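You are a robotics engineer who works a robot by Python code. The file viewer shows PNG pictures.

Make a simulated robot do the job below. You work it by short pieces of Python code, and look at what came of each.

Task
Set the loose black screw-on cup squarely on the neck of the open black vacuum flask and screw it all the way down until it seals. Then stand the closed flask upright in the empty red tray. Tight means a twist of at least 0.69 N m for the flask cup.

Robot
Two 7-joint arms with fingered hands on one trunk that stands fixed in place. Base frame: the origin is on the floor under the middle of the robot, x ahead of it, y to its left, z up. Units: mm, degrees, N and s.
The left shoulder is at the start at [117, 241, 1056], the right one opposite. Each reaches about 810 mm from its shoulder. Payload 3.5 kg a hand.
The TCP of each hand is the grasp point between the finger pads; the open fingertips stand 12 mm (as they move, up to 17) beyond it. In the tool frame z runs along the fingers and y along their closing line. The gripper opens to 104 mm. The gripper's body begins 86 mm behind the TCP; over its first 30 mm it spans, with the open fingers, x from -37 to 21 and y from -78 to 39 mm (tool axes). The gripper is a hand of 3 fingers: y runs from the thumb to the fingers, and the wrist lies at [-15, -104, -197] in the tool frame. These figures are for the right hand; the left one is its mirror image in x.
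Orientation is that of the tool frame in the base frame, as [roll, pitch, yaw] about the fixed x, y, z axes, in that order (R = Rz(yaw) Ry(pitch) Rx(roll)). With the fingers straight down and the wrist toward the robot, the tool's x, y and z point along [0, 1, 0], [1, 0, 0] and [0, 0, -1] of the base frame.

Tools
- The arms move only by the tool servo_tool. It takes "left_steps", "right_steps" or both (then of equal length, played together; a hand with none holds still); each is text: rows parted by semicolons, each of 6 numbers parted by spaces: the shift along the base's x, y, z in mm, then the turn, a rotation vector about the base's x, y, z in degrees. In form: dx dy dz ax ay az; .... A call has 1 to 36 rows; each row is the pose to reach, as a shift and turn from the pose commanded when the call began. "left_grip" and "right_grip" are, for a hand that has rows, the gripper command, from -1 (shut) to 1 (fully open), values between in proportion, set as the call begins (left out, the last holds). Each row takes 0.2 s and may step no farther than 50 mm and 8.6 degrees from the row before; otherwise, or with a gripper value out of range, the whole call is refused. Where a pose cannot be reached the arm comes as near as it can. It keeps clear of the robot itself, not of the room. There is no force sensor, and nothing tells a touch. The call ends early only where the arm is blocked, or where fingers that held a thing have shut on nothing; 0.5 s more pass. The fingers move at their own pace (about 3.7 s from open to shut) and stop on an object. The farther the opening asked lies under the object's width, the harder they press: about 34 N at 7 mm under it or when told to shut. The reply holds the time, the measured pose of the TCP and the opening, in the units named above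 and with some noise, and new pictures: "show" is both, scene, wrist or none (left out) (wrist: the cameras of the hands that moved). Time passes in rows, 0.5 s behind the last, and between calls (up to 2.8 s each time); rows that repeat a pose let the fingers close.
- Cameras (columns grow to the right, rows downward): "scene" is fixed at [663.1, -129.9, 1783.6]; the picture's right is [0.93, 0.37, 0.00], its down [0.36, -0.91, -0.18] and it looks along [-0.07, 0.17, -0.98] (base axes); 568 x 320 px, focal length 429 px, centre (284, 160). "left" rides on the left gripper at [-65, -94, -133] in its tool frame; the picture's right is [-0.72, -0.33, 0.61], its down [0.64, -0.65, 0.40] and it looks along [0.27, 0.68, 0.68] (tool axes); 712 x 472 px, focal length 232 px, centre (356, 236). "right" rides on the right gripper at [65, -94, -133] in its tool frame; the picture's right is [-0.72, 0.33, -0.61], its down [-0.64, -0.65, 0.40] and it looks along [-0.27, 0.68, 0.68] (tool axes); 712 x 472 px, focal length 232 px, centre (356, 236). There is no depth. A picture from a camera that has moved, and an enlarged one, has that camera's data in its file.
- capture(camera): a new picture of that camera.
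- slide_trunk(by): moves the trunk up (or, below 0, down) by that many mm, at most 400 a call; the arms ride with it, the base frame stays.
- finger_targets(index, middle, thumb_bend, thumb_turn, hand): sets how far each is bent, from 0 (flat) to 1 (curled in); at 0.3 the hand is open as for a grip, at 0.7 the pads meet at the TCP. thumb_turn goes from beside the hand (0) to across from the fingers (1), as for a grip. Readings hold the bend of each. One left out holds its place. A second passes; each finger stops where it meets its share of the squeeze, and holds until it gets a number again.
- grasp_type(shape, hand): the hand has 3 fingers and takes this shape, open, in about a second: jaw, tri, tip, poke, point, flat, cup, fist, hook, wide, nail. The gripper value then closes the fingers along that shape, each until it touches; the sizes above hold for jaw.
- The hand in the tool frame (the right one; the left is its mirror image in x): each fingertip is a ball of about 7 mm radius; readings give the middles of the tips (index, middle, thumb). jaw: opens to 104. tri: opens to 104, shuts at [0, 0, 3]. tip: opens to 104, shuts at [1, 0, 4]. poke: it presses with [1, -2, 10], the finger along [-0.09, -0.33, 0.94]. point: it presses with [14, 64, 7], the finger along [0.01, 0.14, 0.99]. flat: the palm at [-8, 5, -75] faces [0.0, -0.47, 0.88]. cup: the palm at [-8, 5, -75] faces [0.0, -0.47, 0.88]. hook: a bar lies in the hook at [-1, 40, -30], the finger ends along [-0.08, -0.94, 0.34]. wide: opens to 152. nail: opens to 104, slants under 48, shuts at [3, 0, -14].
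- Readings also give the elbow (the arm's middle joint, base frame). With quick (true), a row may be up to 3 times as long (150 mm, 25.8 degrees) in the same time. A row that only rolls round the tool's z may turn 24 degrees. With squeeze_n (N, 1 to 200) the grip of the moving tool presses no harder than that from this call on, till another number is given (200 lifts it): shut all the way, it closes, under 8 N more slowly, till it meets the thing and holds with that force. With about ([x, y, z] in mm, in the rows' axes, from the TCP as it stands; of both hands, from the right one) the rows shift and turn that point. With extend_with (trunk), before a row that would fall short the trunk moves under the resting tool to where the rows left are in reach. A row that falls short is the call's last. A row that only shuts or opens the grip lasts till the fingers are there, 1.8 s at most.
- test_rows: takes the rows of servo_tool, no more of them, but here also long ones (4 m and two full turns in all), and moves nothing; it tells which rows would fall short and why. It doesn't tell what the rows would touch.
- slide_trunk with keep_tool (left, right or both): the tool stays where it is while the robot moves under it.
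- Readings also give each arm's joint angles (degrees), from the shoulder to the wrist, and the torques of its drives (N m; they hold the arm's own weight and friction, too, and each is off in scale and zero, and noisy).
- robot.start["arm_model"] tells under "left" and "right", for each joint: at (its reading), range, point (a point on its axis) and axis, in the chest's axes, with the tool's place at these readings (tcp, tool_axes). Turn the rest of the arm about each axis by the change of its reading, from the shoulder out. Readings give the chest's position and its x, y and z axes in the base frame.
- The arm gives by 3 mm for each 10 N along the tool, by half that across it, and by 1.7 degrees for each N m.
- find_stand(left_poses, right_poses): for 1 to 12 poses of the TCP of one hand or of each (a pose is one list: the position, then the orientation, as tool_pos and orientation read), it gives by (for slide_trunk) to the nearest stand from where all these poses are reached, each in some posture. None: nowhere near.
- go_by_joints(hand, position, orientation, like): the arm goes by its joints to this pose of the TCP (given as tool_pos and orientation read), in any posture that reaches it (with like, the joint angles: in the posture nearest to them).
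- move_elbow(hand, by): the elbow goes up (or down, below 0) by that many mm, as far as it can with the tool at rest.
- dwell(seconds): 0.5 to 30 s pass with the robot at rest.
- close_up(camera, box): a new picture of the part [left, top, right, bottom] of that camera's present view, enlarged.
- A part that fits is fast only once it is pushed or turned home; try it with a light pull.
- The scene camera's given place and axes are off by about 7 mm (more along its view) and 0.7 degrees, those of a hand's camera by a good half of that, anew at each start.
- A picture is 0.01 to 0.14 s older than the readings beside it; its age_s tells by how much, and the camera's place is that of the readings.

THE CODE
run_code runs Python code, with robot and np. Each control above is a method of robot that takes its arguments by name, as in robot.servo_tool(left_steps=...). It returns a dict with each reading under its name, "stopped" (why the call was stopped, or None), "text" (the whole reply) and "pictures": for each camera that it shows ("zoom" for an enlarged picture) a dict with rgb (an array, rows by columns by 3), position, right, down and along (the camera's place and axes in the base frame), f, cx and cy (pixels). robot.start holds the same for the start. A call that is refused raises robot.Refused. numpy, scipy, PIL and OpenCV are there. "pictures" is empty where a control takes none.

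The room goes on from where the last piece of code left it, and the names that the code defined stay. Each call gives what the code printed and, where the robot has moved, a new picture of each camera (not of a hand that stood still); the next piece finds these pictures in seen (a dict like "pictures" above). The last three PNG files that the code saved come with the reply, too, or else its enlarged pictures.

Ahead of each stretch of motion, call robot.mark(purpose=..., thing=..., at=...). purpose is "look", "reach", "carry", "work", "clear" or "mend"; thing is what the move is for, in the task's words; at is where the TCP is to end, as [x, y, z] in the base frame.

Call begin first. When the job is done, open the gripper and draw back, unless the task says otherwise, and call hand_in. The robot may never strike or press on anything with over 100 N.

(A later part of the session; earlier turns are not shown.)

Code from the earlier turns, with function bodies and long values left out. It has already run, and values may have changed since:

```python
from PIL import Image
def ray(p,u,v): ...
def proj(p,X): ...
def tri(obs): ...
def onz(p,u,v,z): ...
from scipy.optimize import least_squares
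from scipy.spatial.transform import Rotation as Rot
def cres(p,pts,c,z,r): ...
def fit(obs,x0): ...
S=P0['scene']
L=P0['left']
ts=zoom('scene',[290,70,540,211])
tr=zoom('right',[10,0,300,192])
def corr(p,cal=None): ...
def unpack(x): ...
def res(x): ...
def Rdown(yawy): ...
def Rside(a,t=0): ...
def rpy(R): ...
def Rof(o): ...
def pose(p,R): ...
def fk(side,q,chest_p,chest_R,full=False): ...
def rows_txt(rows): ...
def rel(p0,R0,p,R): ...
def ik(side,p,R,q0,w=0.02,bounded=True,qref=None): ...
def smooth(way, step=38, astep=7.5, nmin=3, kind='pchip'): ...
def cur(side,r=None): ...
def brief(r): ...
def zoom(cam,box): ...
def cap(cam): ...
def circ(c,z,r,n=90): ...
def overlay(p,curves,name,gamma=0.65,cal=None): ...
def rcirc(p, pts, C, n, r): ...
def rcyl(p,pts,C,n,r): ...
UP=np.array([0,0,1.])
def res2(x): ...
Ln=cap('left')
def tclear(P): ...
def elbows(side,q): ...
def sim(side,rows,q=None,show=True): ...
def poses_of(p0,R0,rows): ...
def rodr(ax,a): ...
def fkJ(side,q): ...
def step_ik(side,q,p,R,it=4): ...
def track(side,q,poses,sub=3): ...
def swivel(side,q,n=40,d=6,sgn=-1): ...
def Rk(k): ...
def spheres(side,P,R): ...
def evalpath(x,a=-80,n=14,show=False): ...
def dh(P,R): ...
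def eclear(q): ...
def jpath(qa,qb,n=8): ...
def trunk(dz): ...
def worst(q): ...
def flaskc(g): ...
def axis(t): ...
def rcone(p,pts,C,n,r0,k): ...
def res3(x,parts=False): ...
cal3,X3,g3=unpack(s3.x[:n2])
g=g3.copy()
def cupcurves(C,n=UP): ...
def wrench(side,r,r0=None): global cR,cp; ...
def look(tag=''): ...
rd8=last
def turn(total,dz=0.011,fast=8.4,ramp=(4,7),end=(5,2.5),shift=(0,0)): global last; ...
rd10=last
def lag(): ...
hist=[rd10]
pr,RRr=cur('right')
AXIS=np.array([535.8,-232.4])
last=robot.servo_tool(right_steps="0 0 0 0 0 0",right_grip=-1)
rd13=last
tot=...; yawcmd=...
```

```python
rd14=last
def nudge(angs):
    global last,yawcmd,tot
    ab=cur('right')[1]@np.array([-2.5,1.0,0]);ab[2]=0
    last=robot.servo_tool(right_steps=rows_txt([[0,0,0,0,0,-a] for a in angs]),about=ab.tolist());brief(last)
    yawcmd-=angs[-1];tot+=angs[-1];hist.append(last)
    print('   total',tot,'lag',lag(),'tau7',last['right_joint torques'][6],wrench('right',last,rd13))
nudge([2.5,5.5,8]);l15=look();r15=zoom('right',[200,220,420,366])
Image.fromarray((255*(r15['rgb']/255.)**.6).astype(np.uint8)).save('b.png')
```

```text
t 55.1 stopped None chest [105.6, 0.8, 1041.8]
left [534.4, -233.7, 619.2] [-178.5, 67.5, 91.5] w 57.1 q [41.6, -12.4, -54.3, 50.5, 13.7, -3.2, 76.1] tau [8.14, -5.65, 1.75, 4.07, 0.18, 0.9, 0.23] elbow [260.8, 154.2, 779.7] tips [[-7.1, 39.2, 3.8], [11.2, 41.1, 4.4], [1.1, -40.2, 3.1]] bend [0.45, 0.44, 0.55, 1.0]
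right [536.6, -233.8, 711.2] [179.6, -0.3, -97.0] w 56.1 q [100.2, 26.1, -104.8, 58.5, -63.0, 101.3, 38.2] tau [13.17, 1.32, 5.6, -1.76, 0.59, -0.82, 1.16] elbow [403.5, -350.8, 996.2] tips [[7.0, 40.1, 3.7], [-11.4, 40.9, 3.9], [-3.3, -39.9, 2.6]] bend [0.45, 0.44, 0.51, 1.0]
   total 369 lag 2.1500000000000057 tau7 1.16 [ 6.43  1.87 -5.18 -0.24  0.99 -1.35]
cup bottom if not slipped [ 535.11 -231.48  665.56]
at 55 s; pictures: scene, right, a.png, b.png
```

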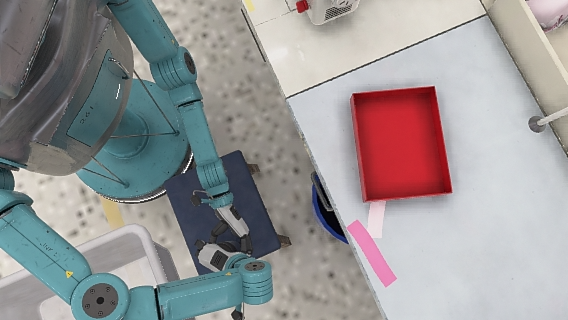

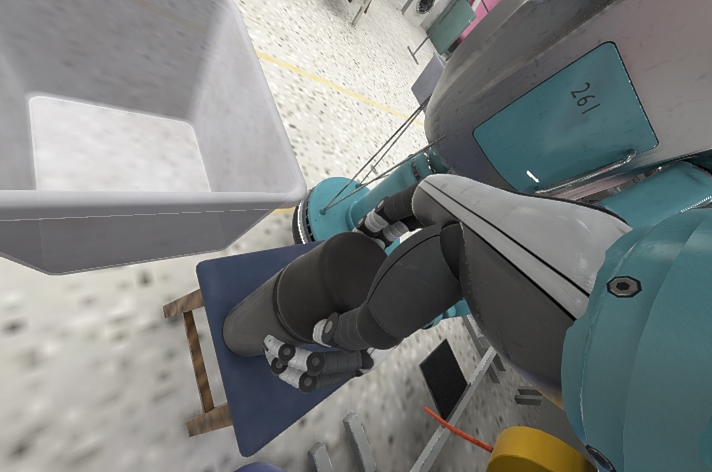

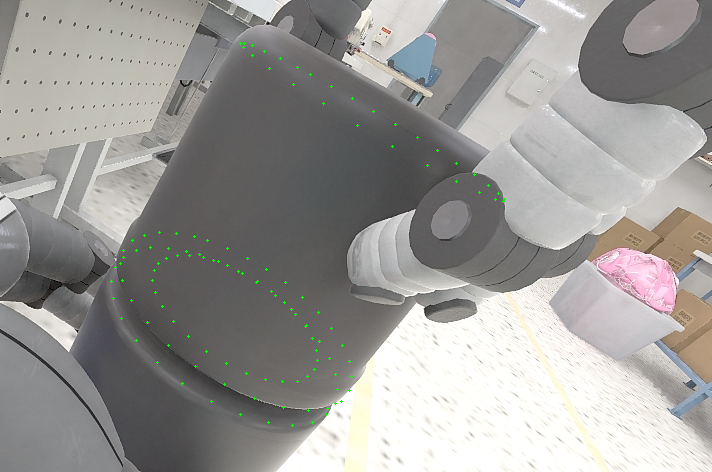

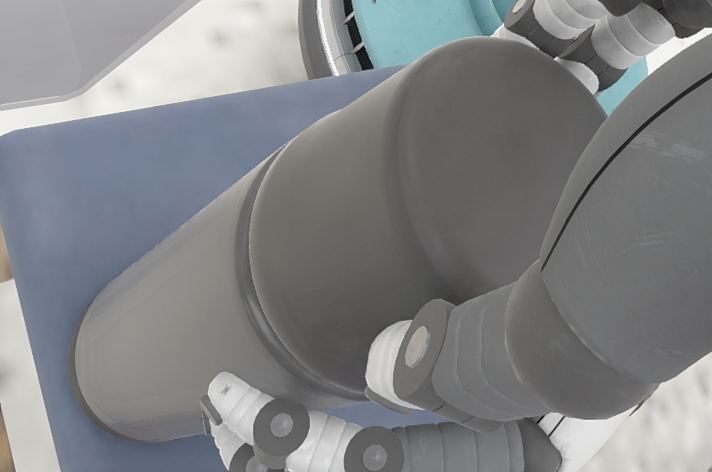

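```python
rd15=last
robot.mark(purpose="clear",thing="black screw-on cup",at=[510,-375,815])
rows=smooth([[0,0,45,0,0,0],[-8,-40,85,0,0,0],[-27,-141,104,0,0,0]],step=30)
t=robot.test_rows(right_steps=rows_txt(rows));print(t['text'],rows)
last=robot.servo_tool(right_steps="0 0 0 0 0 0",right_grip=1);brief(last)
if last['right_gripper_width']>85 and 'every row' in t['text']:
    last=robot.servo_tool(right_steps=rows_txt(rows));brief(last)
rd16=last;l16=cap('left')
ms=zoom('scene',[270,0,412,80])
Image.fromarray(L['rgb'][340:472,130:400]).resize((1080,528),Image.BICUBIC).save('a.png');Image.fromarray(ms['rgb']).save('b.png');Image.fromarray(Ln['rgb'][340:472,80:350]).resize((1080,528),Image.BICUBIC).save('c.png')
```

```text
every row is in reach
right fingertips at the last pose, as now bent (base frame): [[470.0, -376.0, 811.0], [472.0, -358.0, 811.0], [551.0, -379.0, 812.0]] [[   0.      0.     12.69    0.      0.      0.  ]
 [   0.      0.     35.75    0.      0.      0.  ]
 [  -1.29   -6.4    60.34    0.      0.      0.  ]
 [  -6.23  -31.04   80.72    0.      0.      0.  ]
 [ -10.96  -55.25   90.39    0.      0.      0.  ]
 [ -15.89  -81.15   97.45    0.      0.      0.  ]
 [ -21.23 -109.71  102.24    0.      0.      0.  ]
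 [ -25.03 -130.26  103.8     0.      0.      0.  ]
 [ -27.   -141.    104.      0.      0.      0.  ]]
t 56.8 stopped None chest [106.1, 0.7, 1041.7]
left [537.0, -234.0, 619.3] [179.5, 67.6, 91.4] w 56.9 q [39.2, -14.2, -49.9, 50.4, 10.5, -2.9, 73.9] tau [8.05, -7.89, 0.82, 5.96, 0.24, 1.16, 0.28] elbow [248.8, 145.1, 773.2] tips [[-5.9, 38.9, 3.5], [11.2, 40.1, 3.7], [-0.9, -39.7, 3.2]] bend [0.45, 0.45, 0.54, 0.99]
right [537.4, -233.8, 710.0] [179.8, -0.4, -98.9] w 98.9 q [100.1, 26.6, -104.6, 58.5, -62.6, 100.6, 39.6] tau [13.55, 0.51, 5.6, -0.37, 0.52, 0.58, 0.06] elbow [406.3, -351.2, 992.2] tips [[5.7, 57.6, 3.1], [-11.4, 59.3, 3.5], [0.2, -60.5, 1.7]] bend [0.3, 0.3, 0.33, 0.98]
t 59.1 stopped None chest [105.6, -0.4, 1041.8]
left [537.5, -233.6, 619.0] [179.5, 67.6, 91.4] w 55.9 q [39.3, -14.2, -49.9, 50.2, 10.5, -2.8, 73.9] tau [7.64, -6.98, 1.02, 5.54, 0.13, 0.99, 0.18] elbow [248.4, 144.2, 778.3] tips [[-4.8, 38.3, 4.0], [11.2, 40.1, 3.7], [-0.9, -39.7, 3.2]] bend [0.46, 0.45, 0.55, 0.99]
right [510.1, -375.3, 813.7] [179.8, -0.3, -98.9] w 98.9 q [117.3, 46.6, -113.7, 69.4, -59.6, 110.3, 30.3] tau [11.89, -1.67, 6.01, -1.14, 0.28, 0.63, 0.03] elbow [349.6, -442.9, 1066.4] tips [[5.7, 57.6, 3.1], [-11.4, 59.3, 3.5], [0.2, -60.5, 1.7]] bend [0.3, 0.3, 0.33, 0.98]
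at 59 s; pictures: scene, right, a.png, b.png, c.png
```

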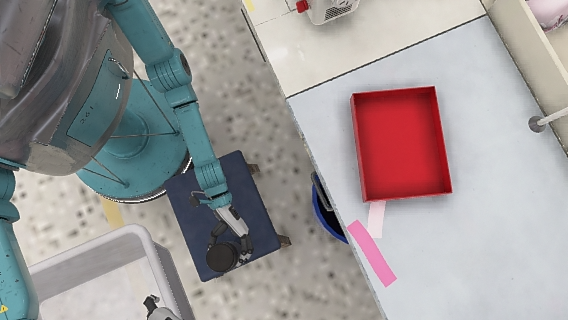

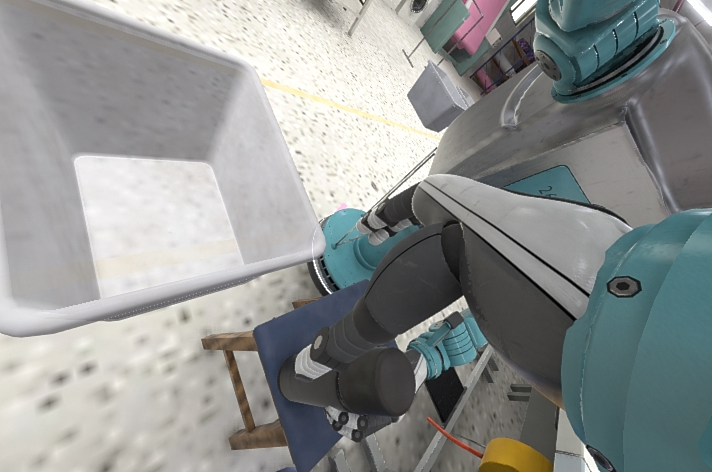

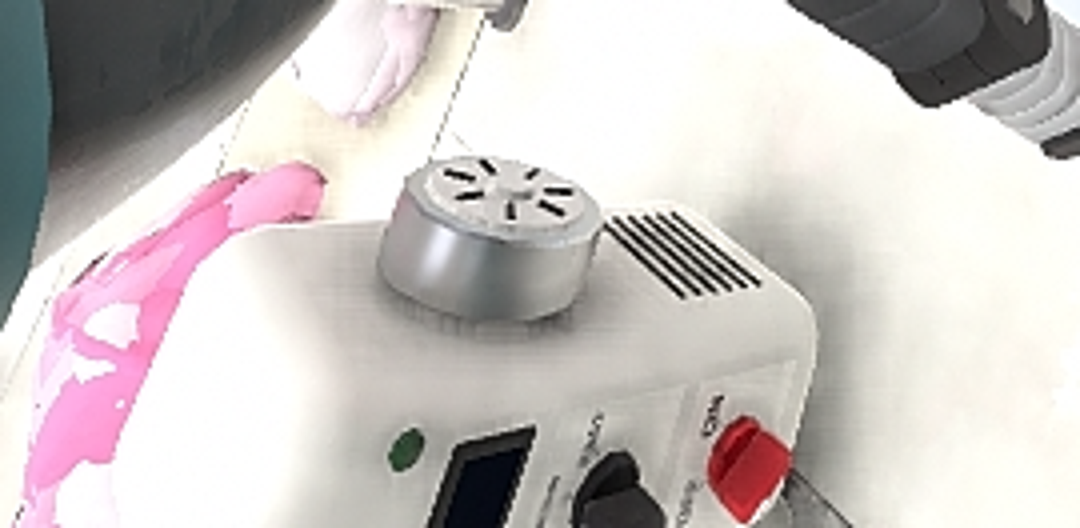

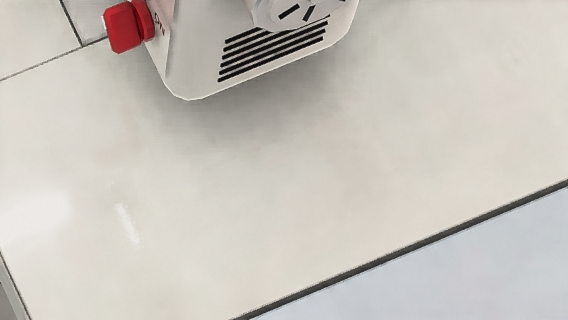

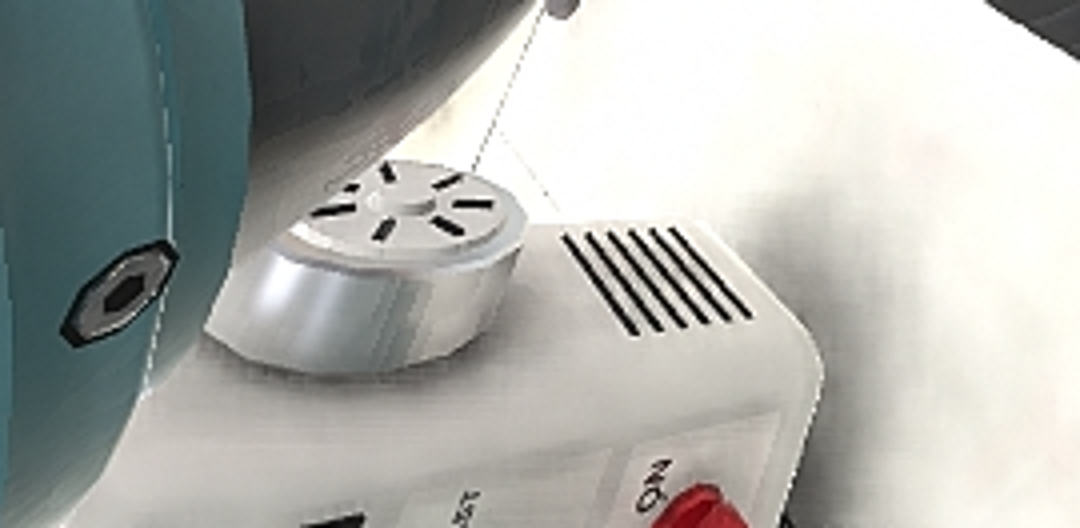

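```python
cp=np.array(last['chest position']);cR=np.array(last['chest axes']).T
print('vent',tri([(corr(ms),219,82),(corr(L),320,411.3),(corr(Ln),267.5,419.3)]))
hw=tri([(corr(L),258,388),(corr(Ln),183,391.3)]);print('wheel',hw)
kn=tri([(corr(ms),125,28),(corr(L),317,457)]);print('knob',kn)
PL,RL=cur('left');qL=np.array(last['left_joint angles'])
pr,RRr=cur('right');Cr,rr=spheres('right',pr,RRr)
def segd(A,B,X):
    t=np.clip((X-A)@(B-A)/((B-A)@(B-A)),0,1);return np.linalg.norm(A+t*(B-A)-X)
def armclear(q):
    pts=fkJ('left',q)[3];E,W=pts[3],pts[5]
    return round(min(tclear(E+(W-E)*k) for k in np.linspace(0,1,8))),round(min(segd(E,W,hw[0])-40,segd(E,W,kn[0])-20))
TT=np.array([836,166,975.]);da=62
way=[list(np.array(p)-PL)+[0,0,da*k] for p,k in [([539,-226,670],0),([570,-135,850],.25),([650,-25,985],.55),([760,95,1005],.85),(TT,1)]]
rows=smooth(way,step=40);ps=poses_of(PL,RL,rows)+[(TT-[0,0,60],Rot.from_euler('z',da,degrees=True).as_matrix()@RL)]
for (P,R),q in zip(ps,track('left',qL,ps)):
    alls=[q]+swivel('left',q,8,9,1)+swivel('left',q,3,9,-1)
    fl_=np.array([P+[0,0,z] for z in range(-140,120,20)])
    print(P.round(),q.round(),fkJ('left',q)[3][3].round(),'elbow',eclear(q),worst(q),'arm',armclear(q),np.min([armclear(x) for x in alls],0),'flask-table',round(tclear(P+[27,27,-151])),'flask-right',round((np.linalg.norm(fl_[:,None]-Cr,axis=2)-38-rr).min()))
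print(robot.test_rows(left_steps=rows_txt(list(rows)+[rows[-1]-[0,0,30,0,0,0],rows[-1]-[0,0,65,0,0,0]]))['text'])
```

```text
vent (array([564.2, 388. , 825. ]), array([0.8, 0.3, 0.6]))
wheel (array([610.4, 396. , 943.2]), array([0.1, 0.1]))
knob (array([504.1, 384.1, 853.4]), array([0., 0.]))
[ 538. -232.  635.] [ 38. -13. -49.  57.  10.  -8.  74.] [246. 152. 773.] elbow 185.5 115.7 arm (248, 336) [218 305] flask-table 270 flask-right 123
[ 539. -227.  666.] [ 37. -11. -48.  66.  10. -15.  74.] [241. 162. 767.] elbow 182.3 99.7 arm (244, 335) [186 271] flask-table 265 flask-right 116
[ 541. -216.  703.] [ 35.  -9. -46.  77.   9. -24.  74.] [236. 171. 763.] elbow 180.8 85.0 arm (242, 333) [158 238] flask-table 256 flask-right 109
[ 546. -201.  740.] [ 34.  -9. -44.  86.   6. -32.  75.] [229. 173. 759.] elbow 186.1 74.6 arm (245, 335) [139 215] flask-table 242 flask-right 105
[ 552. -182.  775.] [ 32. -10. -41.  94.   2. -40.  77.] [222. 170. 758.] elbow 192.8 67.5 arm (247, 336) [127 198] flask-table 225 flask-right 113
[ 559. -161.  809.] [ 32. -11. -39. 101.  -2. -47.  78.] [220. 165. 758.] elbow 197.3 63.1 arm (251, 335) [119 185] flask-table 205 flask-right 131
[ 568. -140.  842.] [ 32. -12. -36. 107.  -5. -54.  79.] [223. 159. 761.] elbow 198.2 62.1 arm (253, 332) [189 280] flask-table 184 flask-right 150
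[ 578. -120.  874.] [ 34. -14. -34. 111.  -7. -60.  80.] [233. 152. 767.] elbow 194.7 60.8 arm (252, 327) [183 271] flask-table 163 flask-right 163
[592. -99. 908.] [ 38. -16. -32. 113.  -8. -67.  80.] [250. 144. 777.] elbow 187.4 65.1 arm (248, 320) [176 260] flask-table 138 flask-right 180
[608. -76. 941.] [ 43. -17. -28. 114. -10. -73.  80.] [271. 137. 791.] elbow 177.2 67.9 arm (241, 312) [169 247] flask-table 114 flask-right 202
[627. -53. 968.] [ 48. -18. -25. 113. -12. -77.  80.] [291. 134. 806.] elbow 165.9 73.5 arm (233, 302) [163 235] flask-table 97 flask-right 225
[648. -28. 984.] [ 51. -18. -22. 112. -13. -78.  81.] [306. 135. 817.] elbow 155.0 76.5 arm (223, 292) [158 224] flask-table 86 flask-right 251
[670.  -1. 992.] [ 54. -18. -19. 110. -15. -78.  82.] [319. 140. 826.] elbow 144.1 77.6 arm (214, 280) [153 214] flask-table 80 flask-right 281
[696.  28. 998.] [ 58. -16. -16. 106. -17. -77.  83.] [332. 147. 835.] elbow 132.6 79.9 arm (204, 267) [149 203] flask-table 85 flask-right 314
[ 725.   59. 1003.] [ 61. -15. -13. 101. -18. -76.  85.] [345. 155. 846.] elbow 122.2 83.2 arm (194, 253) [146 192] flask-table 90 flask-right 350
[ 753.   88. 1005.] [ 64. -14. -10.  95. -20. -73.  87.] [358. 164. 858.] elbow 114.3 87.8 arm (186, 239) [147 182] flask-table 92 flask-right 385
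[ 780.  115. 1002.] [ 67. -12.  -8.  89. -22. -69.  89.] [369. 173. 869.] elbow 109.4 92.7 arm (181, 226) [149 174] flask-table 89 flask-right 419
[808. 141. 991.] [ 70. -10.  -6.  81. -24. -65.  92.] [377. 182. 878.] elbow 106.5 97.0 arm (177, 214) [151 167] flask-table 78 flask-right 453
[827. 158. 981.] [ 71.  -9.  -5.  75. -25. -61.  95.] [382. 189. 885.] elbow 106.3 100.9 arm (175, 206) [154 164] flask-table 68 flask-right 476
[836. 166. 975.] [ 72.  -9.  -4.  72. -26. -59.  96.] [385. 192. 889.] elbow 107.0 102.9 arm (175, 202) [157 163] flask-table 62 flask-right 487
[836. 166. 915.] [ 66.  -8.  -5.  70. -28. -52. 100.] [368. 194. 862.] elbow 94.0 83.1 arm (159, 195) [140 160] flask-table 2 flask-right 487
every row is in reach
left fingertips at the last pose, as now bent (base frame): [[858.0, 199.0, 913.0], [853.0, 202.0, 898.0], [822.0, 129.0, 910.0]]
at 59 s; pictures: scene
```

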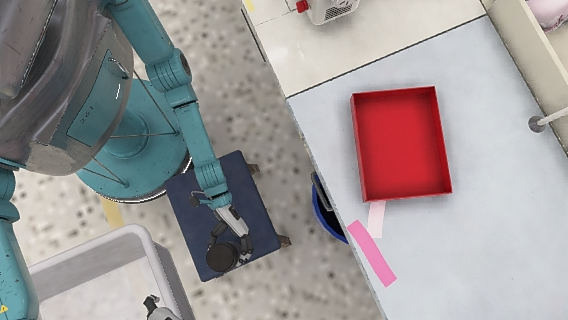

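```python
l16z=zoom('left',[150,95,630,413]);r16z=zoom('right',[265,325,445,444])
rows=smooth(way,step=35)
t=robot.test_rows(left_steps=rows_txt(rows));print(len(rows),t['text'])
if 'every row' in t['text']:
    robot.mark(purpose="carry",thing="closed black vacuum flask",at=[836,166,915])
    last=robot.servo_tool(left_steps=rows_txt(rows));brief(last);rd17=last
    l17z=zoom('left',[150,95,630,413])
    gm=lambda p:(255*(p['rgb']/255.)**.6).astype(np.uint8)
    Image.fromarray(gm(l16z)).save('a.png');Image.fromarray(gm(l17z)).save('b.png')
```

```text
23 every row is in reach
left fingertips at the last pose, as now bent (base frame): [[858.0, 199.0, 978.0], [853.0, 202.0, 963.0], [822.0, 129.0, 975.0]]
t 64.3 stopped None chest [105.8, -0.3, 1042.0]
left [836.1, 166.1, 975.5] [-179.8, 67.7, 154.2] w 55.2 q [81.3, 13.1, -40.5, 71.8, -4.9, -65.8, 124.2] tau [17.39, -0.41, 4.44, 5.19, -1.22, 1.11, 0.2] elbow [401.8, 294.2, 928.4] tips [[-5.3, 38.3, 3.1], [11.2, 40.1, 3.7], [0.1, -40.7, 3.1]] bend [0.46, 0.45, 0.54, 1.0]
right [512.3, -374.7, 814.0] [179.8, -0.4, -98.9] w 98.9 q [117.2, 46.5, -113.7, 69.2, -59.7, 110.2, 30.3] tau [11.8, -1.09, 6.04, -0.99, 0.41, 0.56, 0.06] elbow [350.4, -440.7, 1063.4] tips [[5.7, 57.6, 3.1], [-11.4, 59.3, 3.5], [0.2, -60.5, 1.7]] bend [0.3, 0.3, 0.33, 0.98]
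at 64 s; pictures: scene, left, a.png, b.png
```

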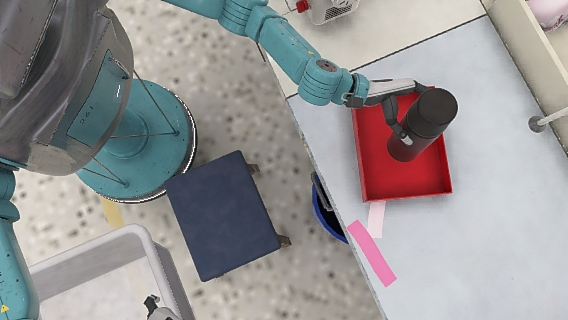

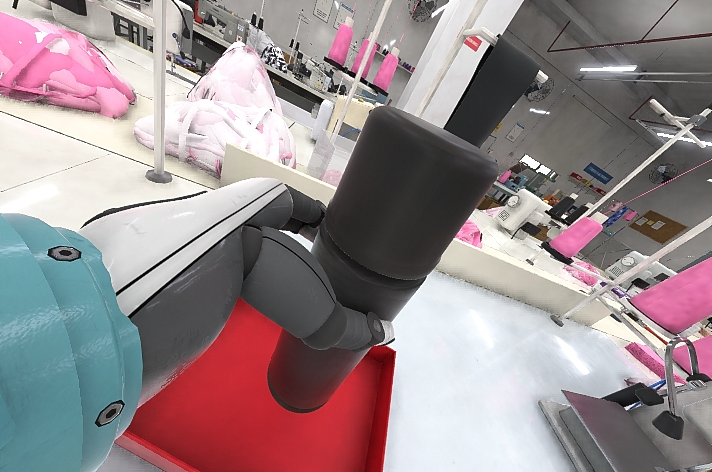

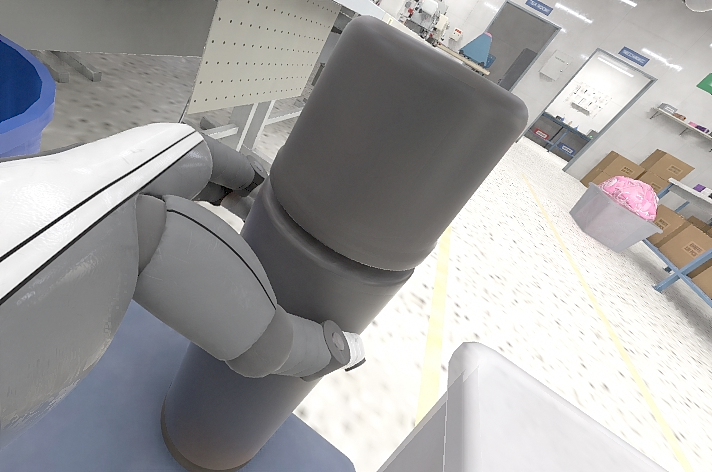

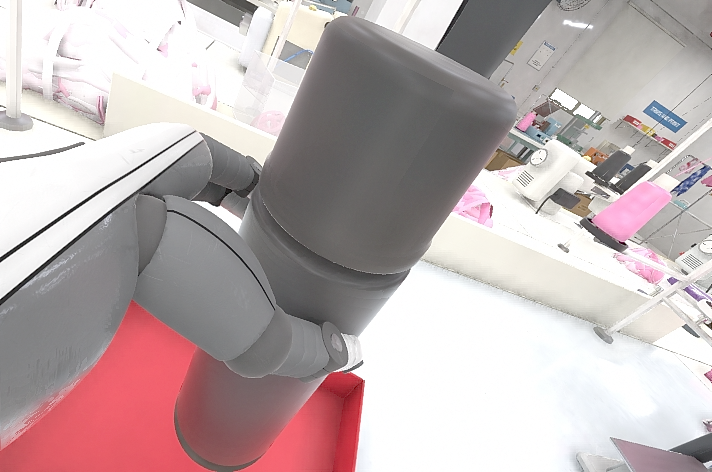

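```python
s17=zoom('scene',[340,78,500,168])
l17b=zoom('left',[230,300,410,419])
Image.fromarray(gm(s17)).save('a.png');Image.fromarray(gm(l17b)).save('b.png')
```

```text
at 64 s; pictures: a.png, b.png
```

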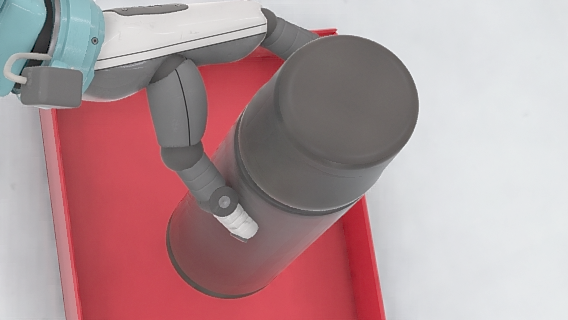

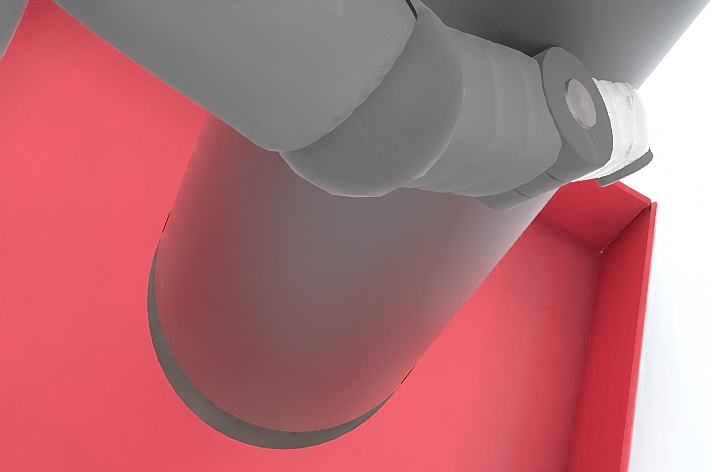

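```python
HC=666.2-g[10]
def res17(x):
    B=x[:3];n=axis(x[3:5]);C=B+HC*n;q=corr(l17z);qb_=corr(l17b);qs=dict(corr(s17));qs['position']=qs['position']+np.array([x[5],x[6],0])
    return np.concatenate([rcone(q,[(314,55),(278,137),(500,138),(445,218)],C,n,37.63,.061)/.5,
      rcirc(q,[(290,230),(330,260),(385,274)],C,n,37.3)/.5,
      rcyl(qb_,[(203,125),(170,210),(540,213),(420,358),(690,22)],B,n,g[9])/.5,
      rcirc(qb_,[(147,305),(170,385),(225,435),(285,449),(350,433)],B,n,g[11])/.5,
      rcirc(qs,[(166,240),(185,281),(227,299),(260,290)],B,n,g[11])/.7,
      rcirc(qs,[(348,35),(400,59),(419,105),(405,145)],C+59.4*n,n,g[13])/.7,
      rcirc(qs,[(260,188),(310,210),(240,140)],C,n,37.5)/.7,x[5:7]/1.5])
s17f=least_squares(res17,[836,166,824,0,0,0,0]);print(s17f.x,s17f.fun.round(1))
def res16(x):
    B=x[:3];n=axis(x[3:5]);C=B+HC*n;q=corr(l16z)
    return np.concatenate([rcone(q,[(332,55),(287,142),(512,144),(447,225)],C,n,37.63,.061)/.5,rcirc(q,[(300,226),(340,256),(395,270)],C,n,37.3)/.5,
       rcyl(q,[(186,352),(168,396),(310,392),(262,450),(385,303)],B,n,g[9])/.7,rcirc(q,[(161,422),(172,456)],B,n,g[11])/1])
s16f=least_squares(res16,[536,-232,468,0,0]);print(s16f.x,s16f.fun.round(1))
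print('tray corner C',tri([(corr(ts),369,278),(corr(l17b),657,202),(corr(tr),529,207)]),'floor corner',onz(corr(l17b),600,253,765),X3[2])
```

```text
[840.78 161.13 826.38  -3.43   2.1    0.32  -1.53] [-0.6 -1.2 -1.5 -1.7  1.7 -0.5 -0.7  0.5  1.4  1.6  0.7  0.3 -0.3 -0.   0.3  0.2 -1.   0.9  1.1  0.1 -0.2  0.4  0.5  1.   0.7 -0.6  0.4  0.6  0.2
 -1. ]
[ 532.6  -232.53  467.84    1.11    0.24] [ 0.4 -1.   1.3 -1.3  0.3 -1.   0.7  1.5 -0.1  0.   1.3 -0.7  0.   0.7]
tray corner C (array([983. , 105.5, 807.9]), array([1. , 1.1, 1. ])) floor corner [983.25 105.41 765.  ] [984.33 106.9  805.94]
at 64 s; pictures: none, as the robot has not moved
```

```python
n=axis(s17f.x[3:5]);w=np.cross(n,UP);w=np.degrees(np.arcsin(np.linalg.norm(w)))*w/np.linalg.norm(w);print(w)
rows=[[0,0,z]+list(w*k) for z,k in ((-8,.2),(-22,.55),(-36,.85),(-46,1),(-53,1),(-57,1),(-60,1),(-62,1))]
t=robot.test_rows(left_steps=rows_txt(rows));print(t['text'])
if 'every row' in t['text']:
    robot.mark(purpose="carry",thing="closed black vacuum flask",at=[836,166,915])
    last=robot.servo_tool(left_steps=rows_txt(rows));brief(last);rd18=last;print(wrench('left',last,rd17))
    l18z=zoom('left',[150,95,630,413]);l18b=zoom('left',[230,300,410,419])
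    Image.fromarray(gm(l18z)).save('a.png');Image.fromarray(gm(l18b)).save('b.png')
```

```text
[ 2.1   3.43 -0.  ]
every row is in reach
left fingertips at the last pose, as now bent (base frame): [[858.0, 198.0, 916.0], [853.0, 203.0, 902.0], [821.0, 128.0, 912.0]]
t 66.2 stopped None chest [105.4, -0.4, 1041.8]
left [836.4, 167.0, 916.0] [179.0, 64.2, 153.2] w 56.0 q [77.5, 13.2, -42.9, 69.4, -6.8, -63.2, 126.1] tau [12.59, -0.2, 2.94, 3.33, -0.13, 0.29, -0.07] elbow [394.5, 289.6, 904.3] tips [[-5.4, 38.2, 3.8], [11.2, 40.1, 3.7], [-1.1, -41.1, 3.3]] bend [0.46, 0.45, 0.53, 0.99]
right [512.0, -374.7, 814.1] [179.8, -0.4, -98.9] w 98.9 q [117.3, 46.5, -113.7, 69.2, -59.7, 110.2, 30.3] tau [11.57, -1.4, 5.83, -1.1, 0.41, 0.61, 0.04] elbow [350.4, -440.7, 1063.4] tips [[5.7, 57.6, 3.1], [-11.4, 59.3, 3.5], [0.2, -60.5, 1.7]] bend [0.3, 0.3, 0.33, 0.98]
[-2.5   0.85 -6.31 -0.17  0.06 -0.47]
at 66 s; pictures: scene, left, a.png, b.png
```

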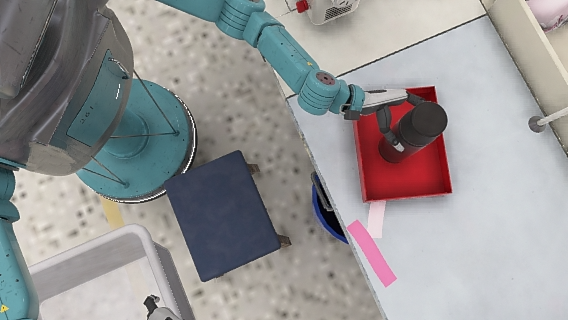

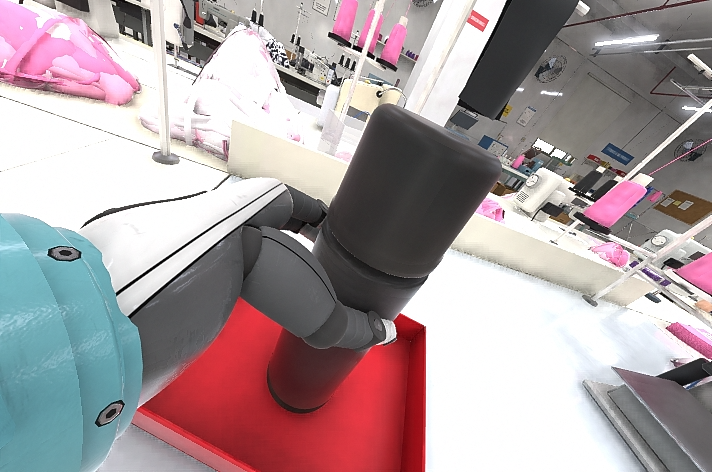

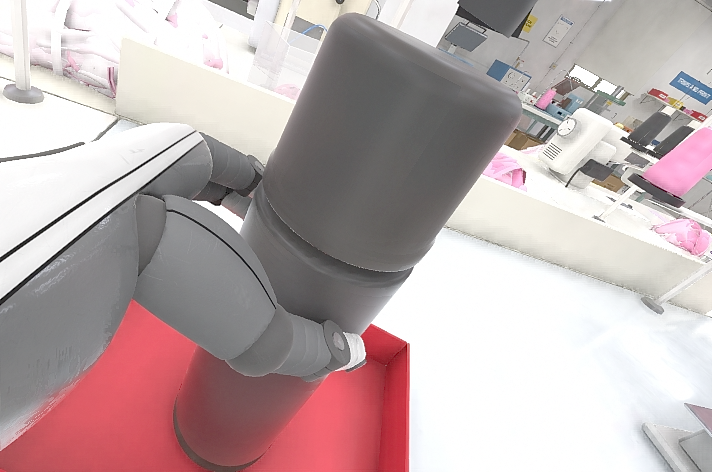

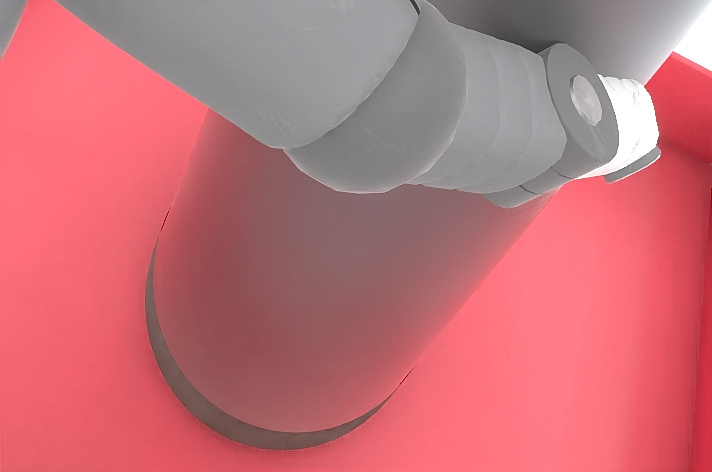

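```python
PL,RL=cur('left');qL=np.array(last['left_joint angles'])
way=[list(-60*RL[:,2])+[0,0,0],list(-125*RL[:,2]+[0,0,25])+[0,0,0]]
rows=smooth(way,step=28);ps=poses_of(PL,RL,rows);o=track('left',qL,ps)
wc=min(worst(q) for q in o);ac=np.min([armclear(x) for q in o for x in [q]+swivel('left',q,8,9,1)],0)
t=robot.test_rows(left_steps=rows_txt(rows));print(wc,ac,t['text'])
if 'every row' in t['text'] and wc>30 and ac.min()>90:
    robot.mark(purpose="clear",thing="closed black vacuum flask",at=ps[-1][0].tolist())
    last=robot.servo_tool(left_steps="0 0 0 0 0 0",left_grip=1);brief(last)
    if last['left_gripper_width']>90:
        last=robot.servo_tool(left_steps=rows_txt(rows));brief(last)
lf=zoom('left',[230,150,590,389]);sf=zoom('scene',[300,75,540,210])
Image.fromarray(gm(lf)).save('a.png');Image.fromarray(gm(sf)).save('b.png')
```

```text
61.3 [134 116] every row is in reach
left fingertips at the last pose, as now bent (base frame): [[757.0, 246.0, 996.0], [751.0, 251.0, 981.0], [720.0, 176.0, 992.0]]
t 67.9 stopped None chest [105.7, -0.4, 1041.6]
left [837.0, 165.9, 912.3] [179.1, 64.1, 153.2] w 97.4 q [77.3, 13.0, -42.9, 69.1, -6.9, -63.1, 126.2] tau [15.08, 0.18, 3.79, 3.74, -0.68, 0.55, 0.01] elbow [393.4, 290.3, 907.2] tips [[-5.8, 56.9, 2.9], [11.2, 59.2, 4.0], [-0.3, -60.1, 1.9]] bend [0.31, 0.3, 0.34, 0.97]
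right [512.1, -374.7, 814.1] [179.8, -0.4, -98.9] w 98.9 q [117.3, 46.5, -113.7, 69.3, -59.7, 110.3, 30.3] tau [11.61, -0.89, 6.08, -0.94, 0.43, 0.63, 0.06] elbow [350.4, -440.7, 1063.4] tips [[5.7, 57.6, 3.1], [-11.4, 59.3, 3.5], [0.2, -60.5, 1.7]] bend [0.3, 0.3, 0.33, 0.98]
t 69.8 stopped None chest [105.5, -0.4, 1042.0]
left [733.4, 216.5, 992.7] [179.1, 64.1, 153.2] w 97.4 q [72.7, 27.5, -35.8, 104.6, 3.3, -85.8, 119.3] tau [13.11, 1.44, 4.51, 2.43, -0.67, 0.61, -0.01] elbow [364.0, 362.7, 899.6] tips [[-5.8, 56.9, 2.9], [11.2, 59.2, 4.0], [-0.3, -60.1, 1.9]] bend [0.31, 0.3, 0.34, 0.97]
right [512.1, -374.7, 814.0] [179.8, -0.4, -98.9] w 98.9 q [117.2, 46.5, -113.7, 69.2, -59.7, 110.2, 30.3] tau [12.16, -0.72, 5.97, -0.55, 0.36, 0.62, 0.08] elbow [350.4, -440.7, 1063.4] tips [[5.7, 57.6, 3.1], [-11.4, 59.3, 3.5], [0.2, -60.5, 1.7]] bend [0.3, 0.3, 0.33, 0.98]
at 70 s; pictures: scene, left, a.png, b.png
```

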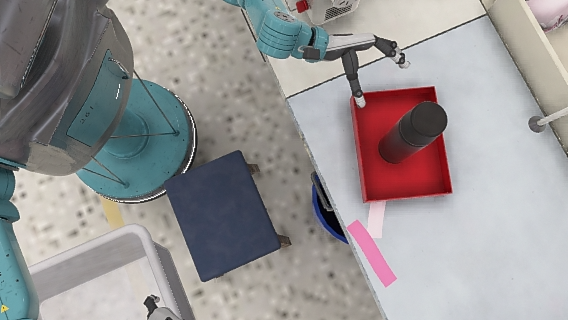

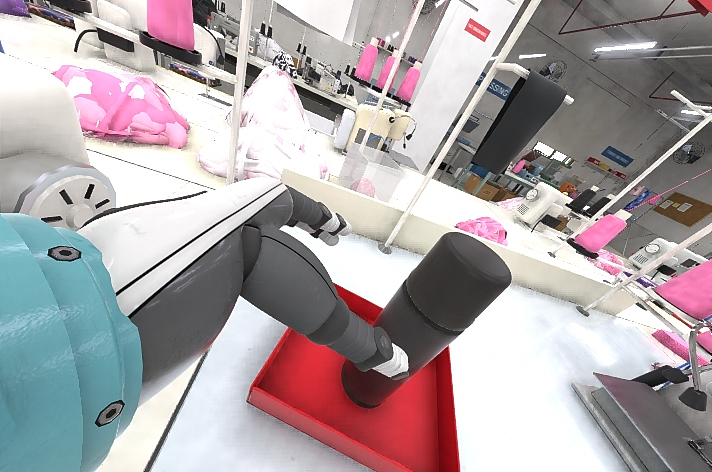

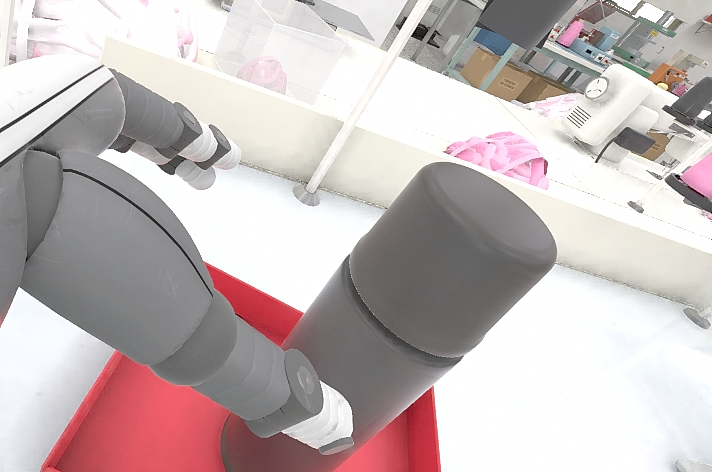

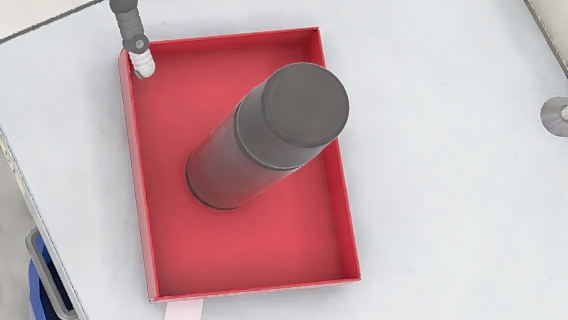

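```python
B=np.array([834,167.5]);z0=765
cv=[circ(B,z0,37.9,40),circ(B,z0+HC,37.5,40),circ(B,z0+HC+59.4,34.2,40)]
lf2=zoom('left',[270,215,570,414]);overlay(lf2,cv,'a.png');overlay(sf,cv,'b.png')
sn=cap('scene');Image.fromarray(np.vstack([S['rgb'],sn['rgb']])).save('c.png')
```

```text
at 73 s; pictures: a.png, b.png, c.png
```

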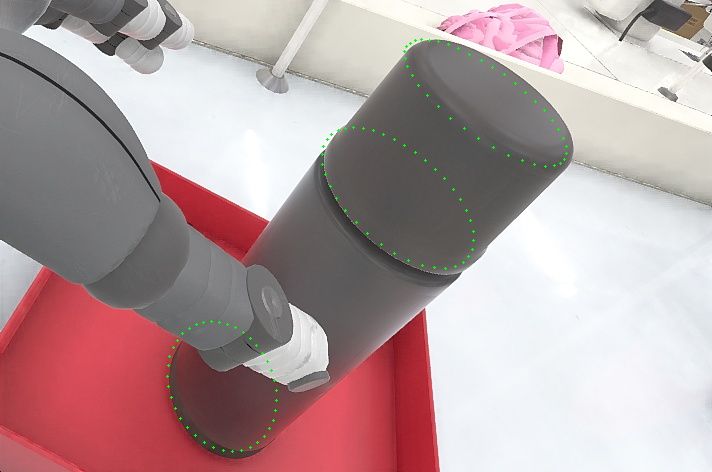

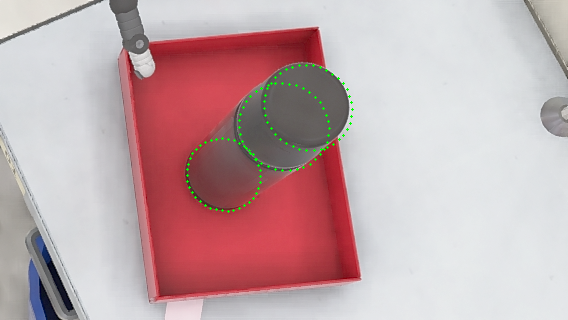

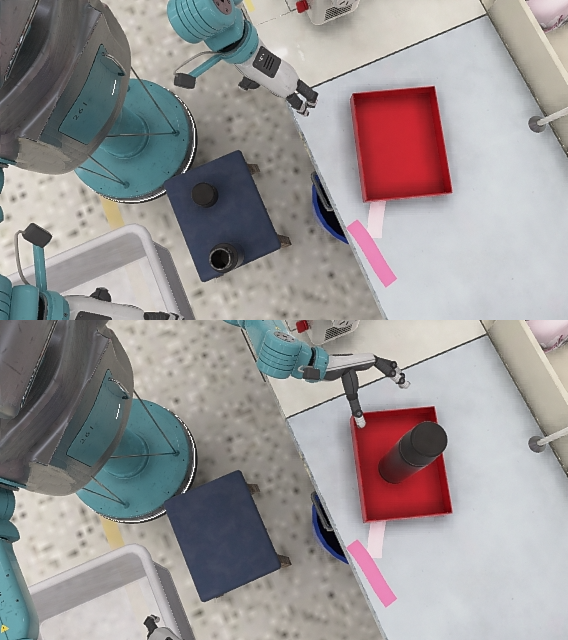

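Request:
hand_in()

```text
Handed in.
```

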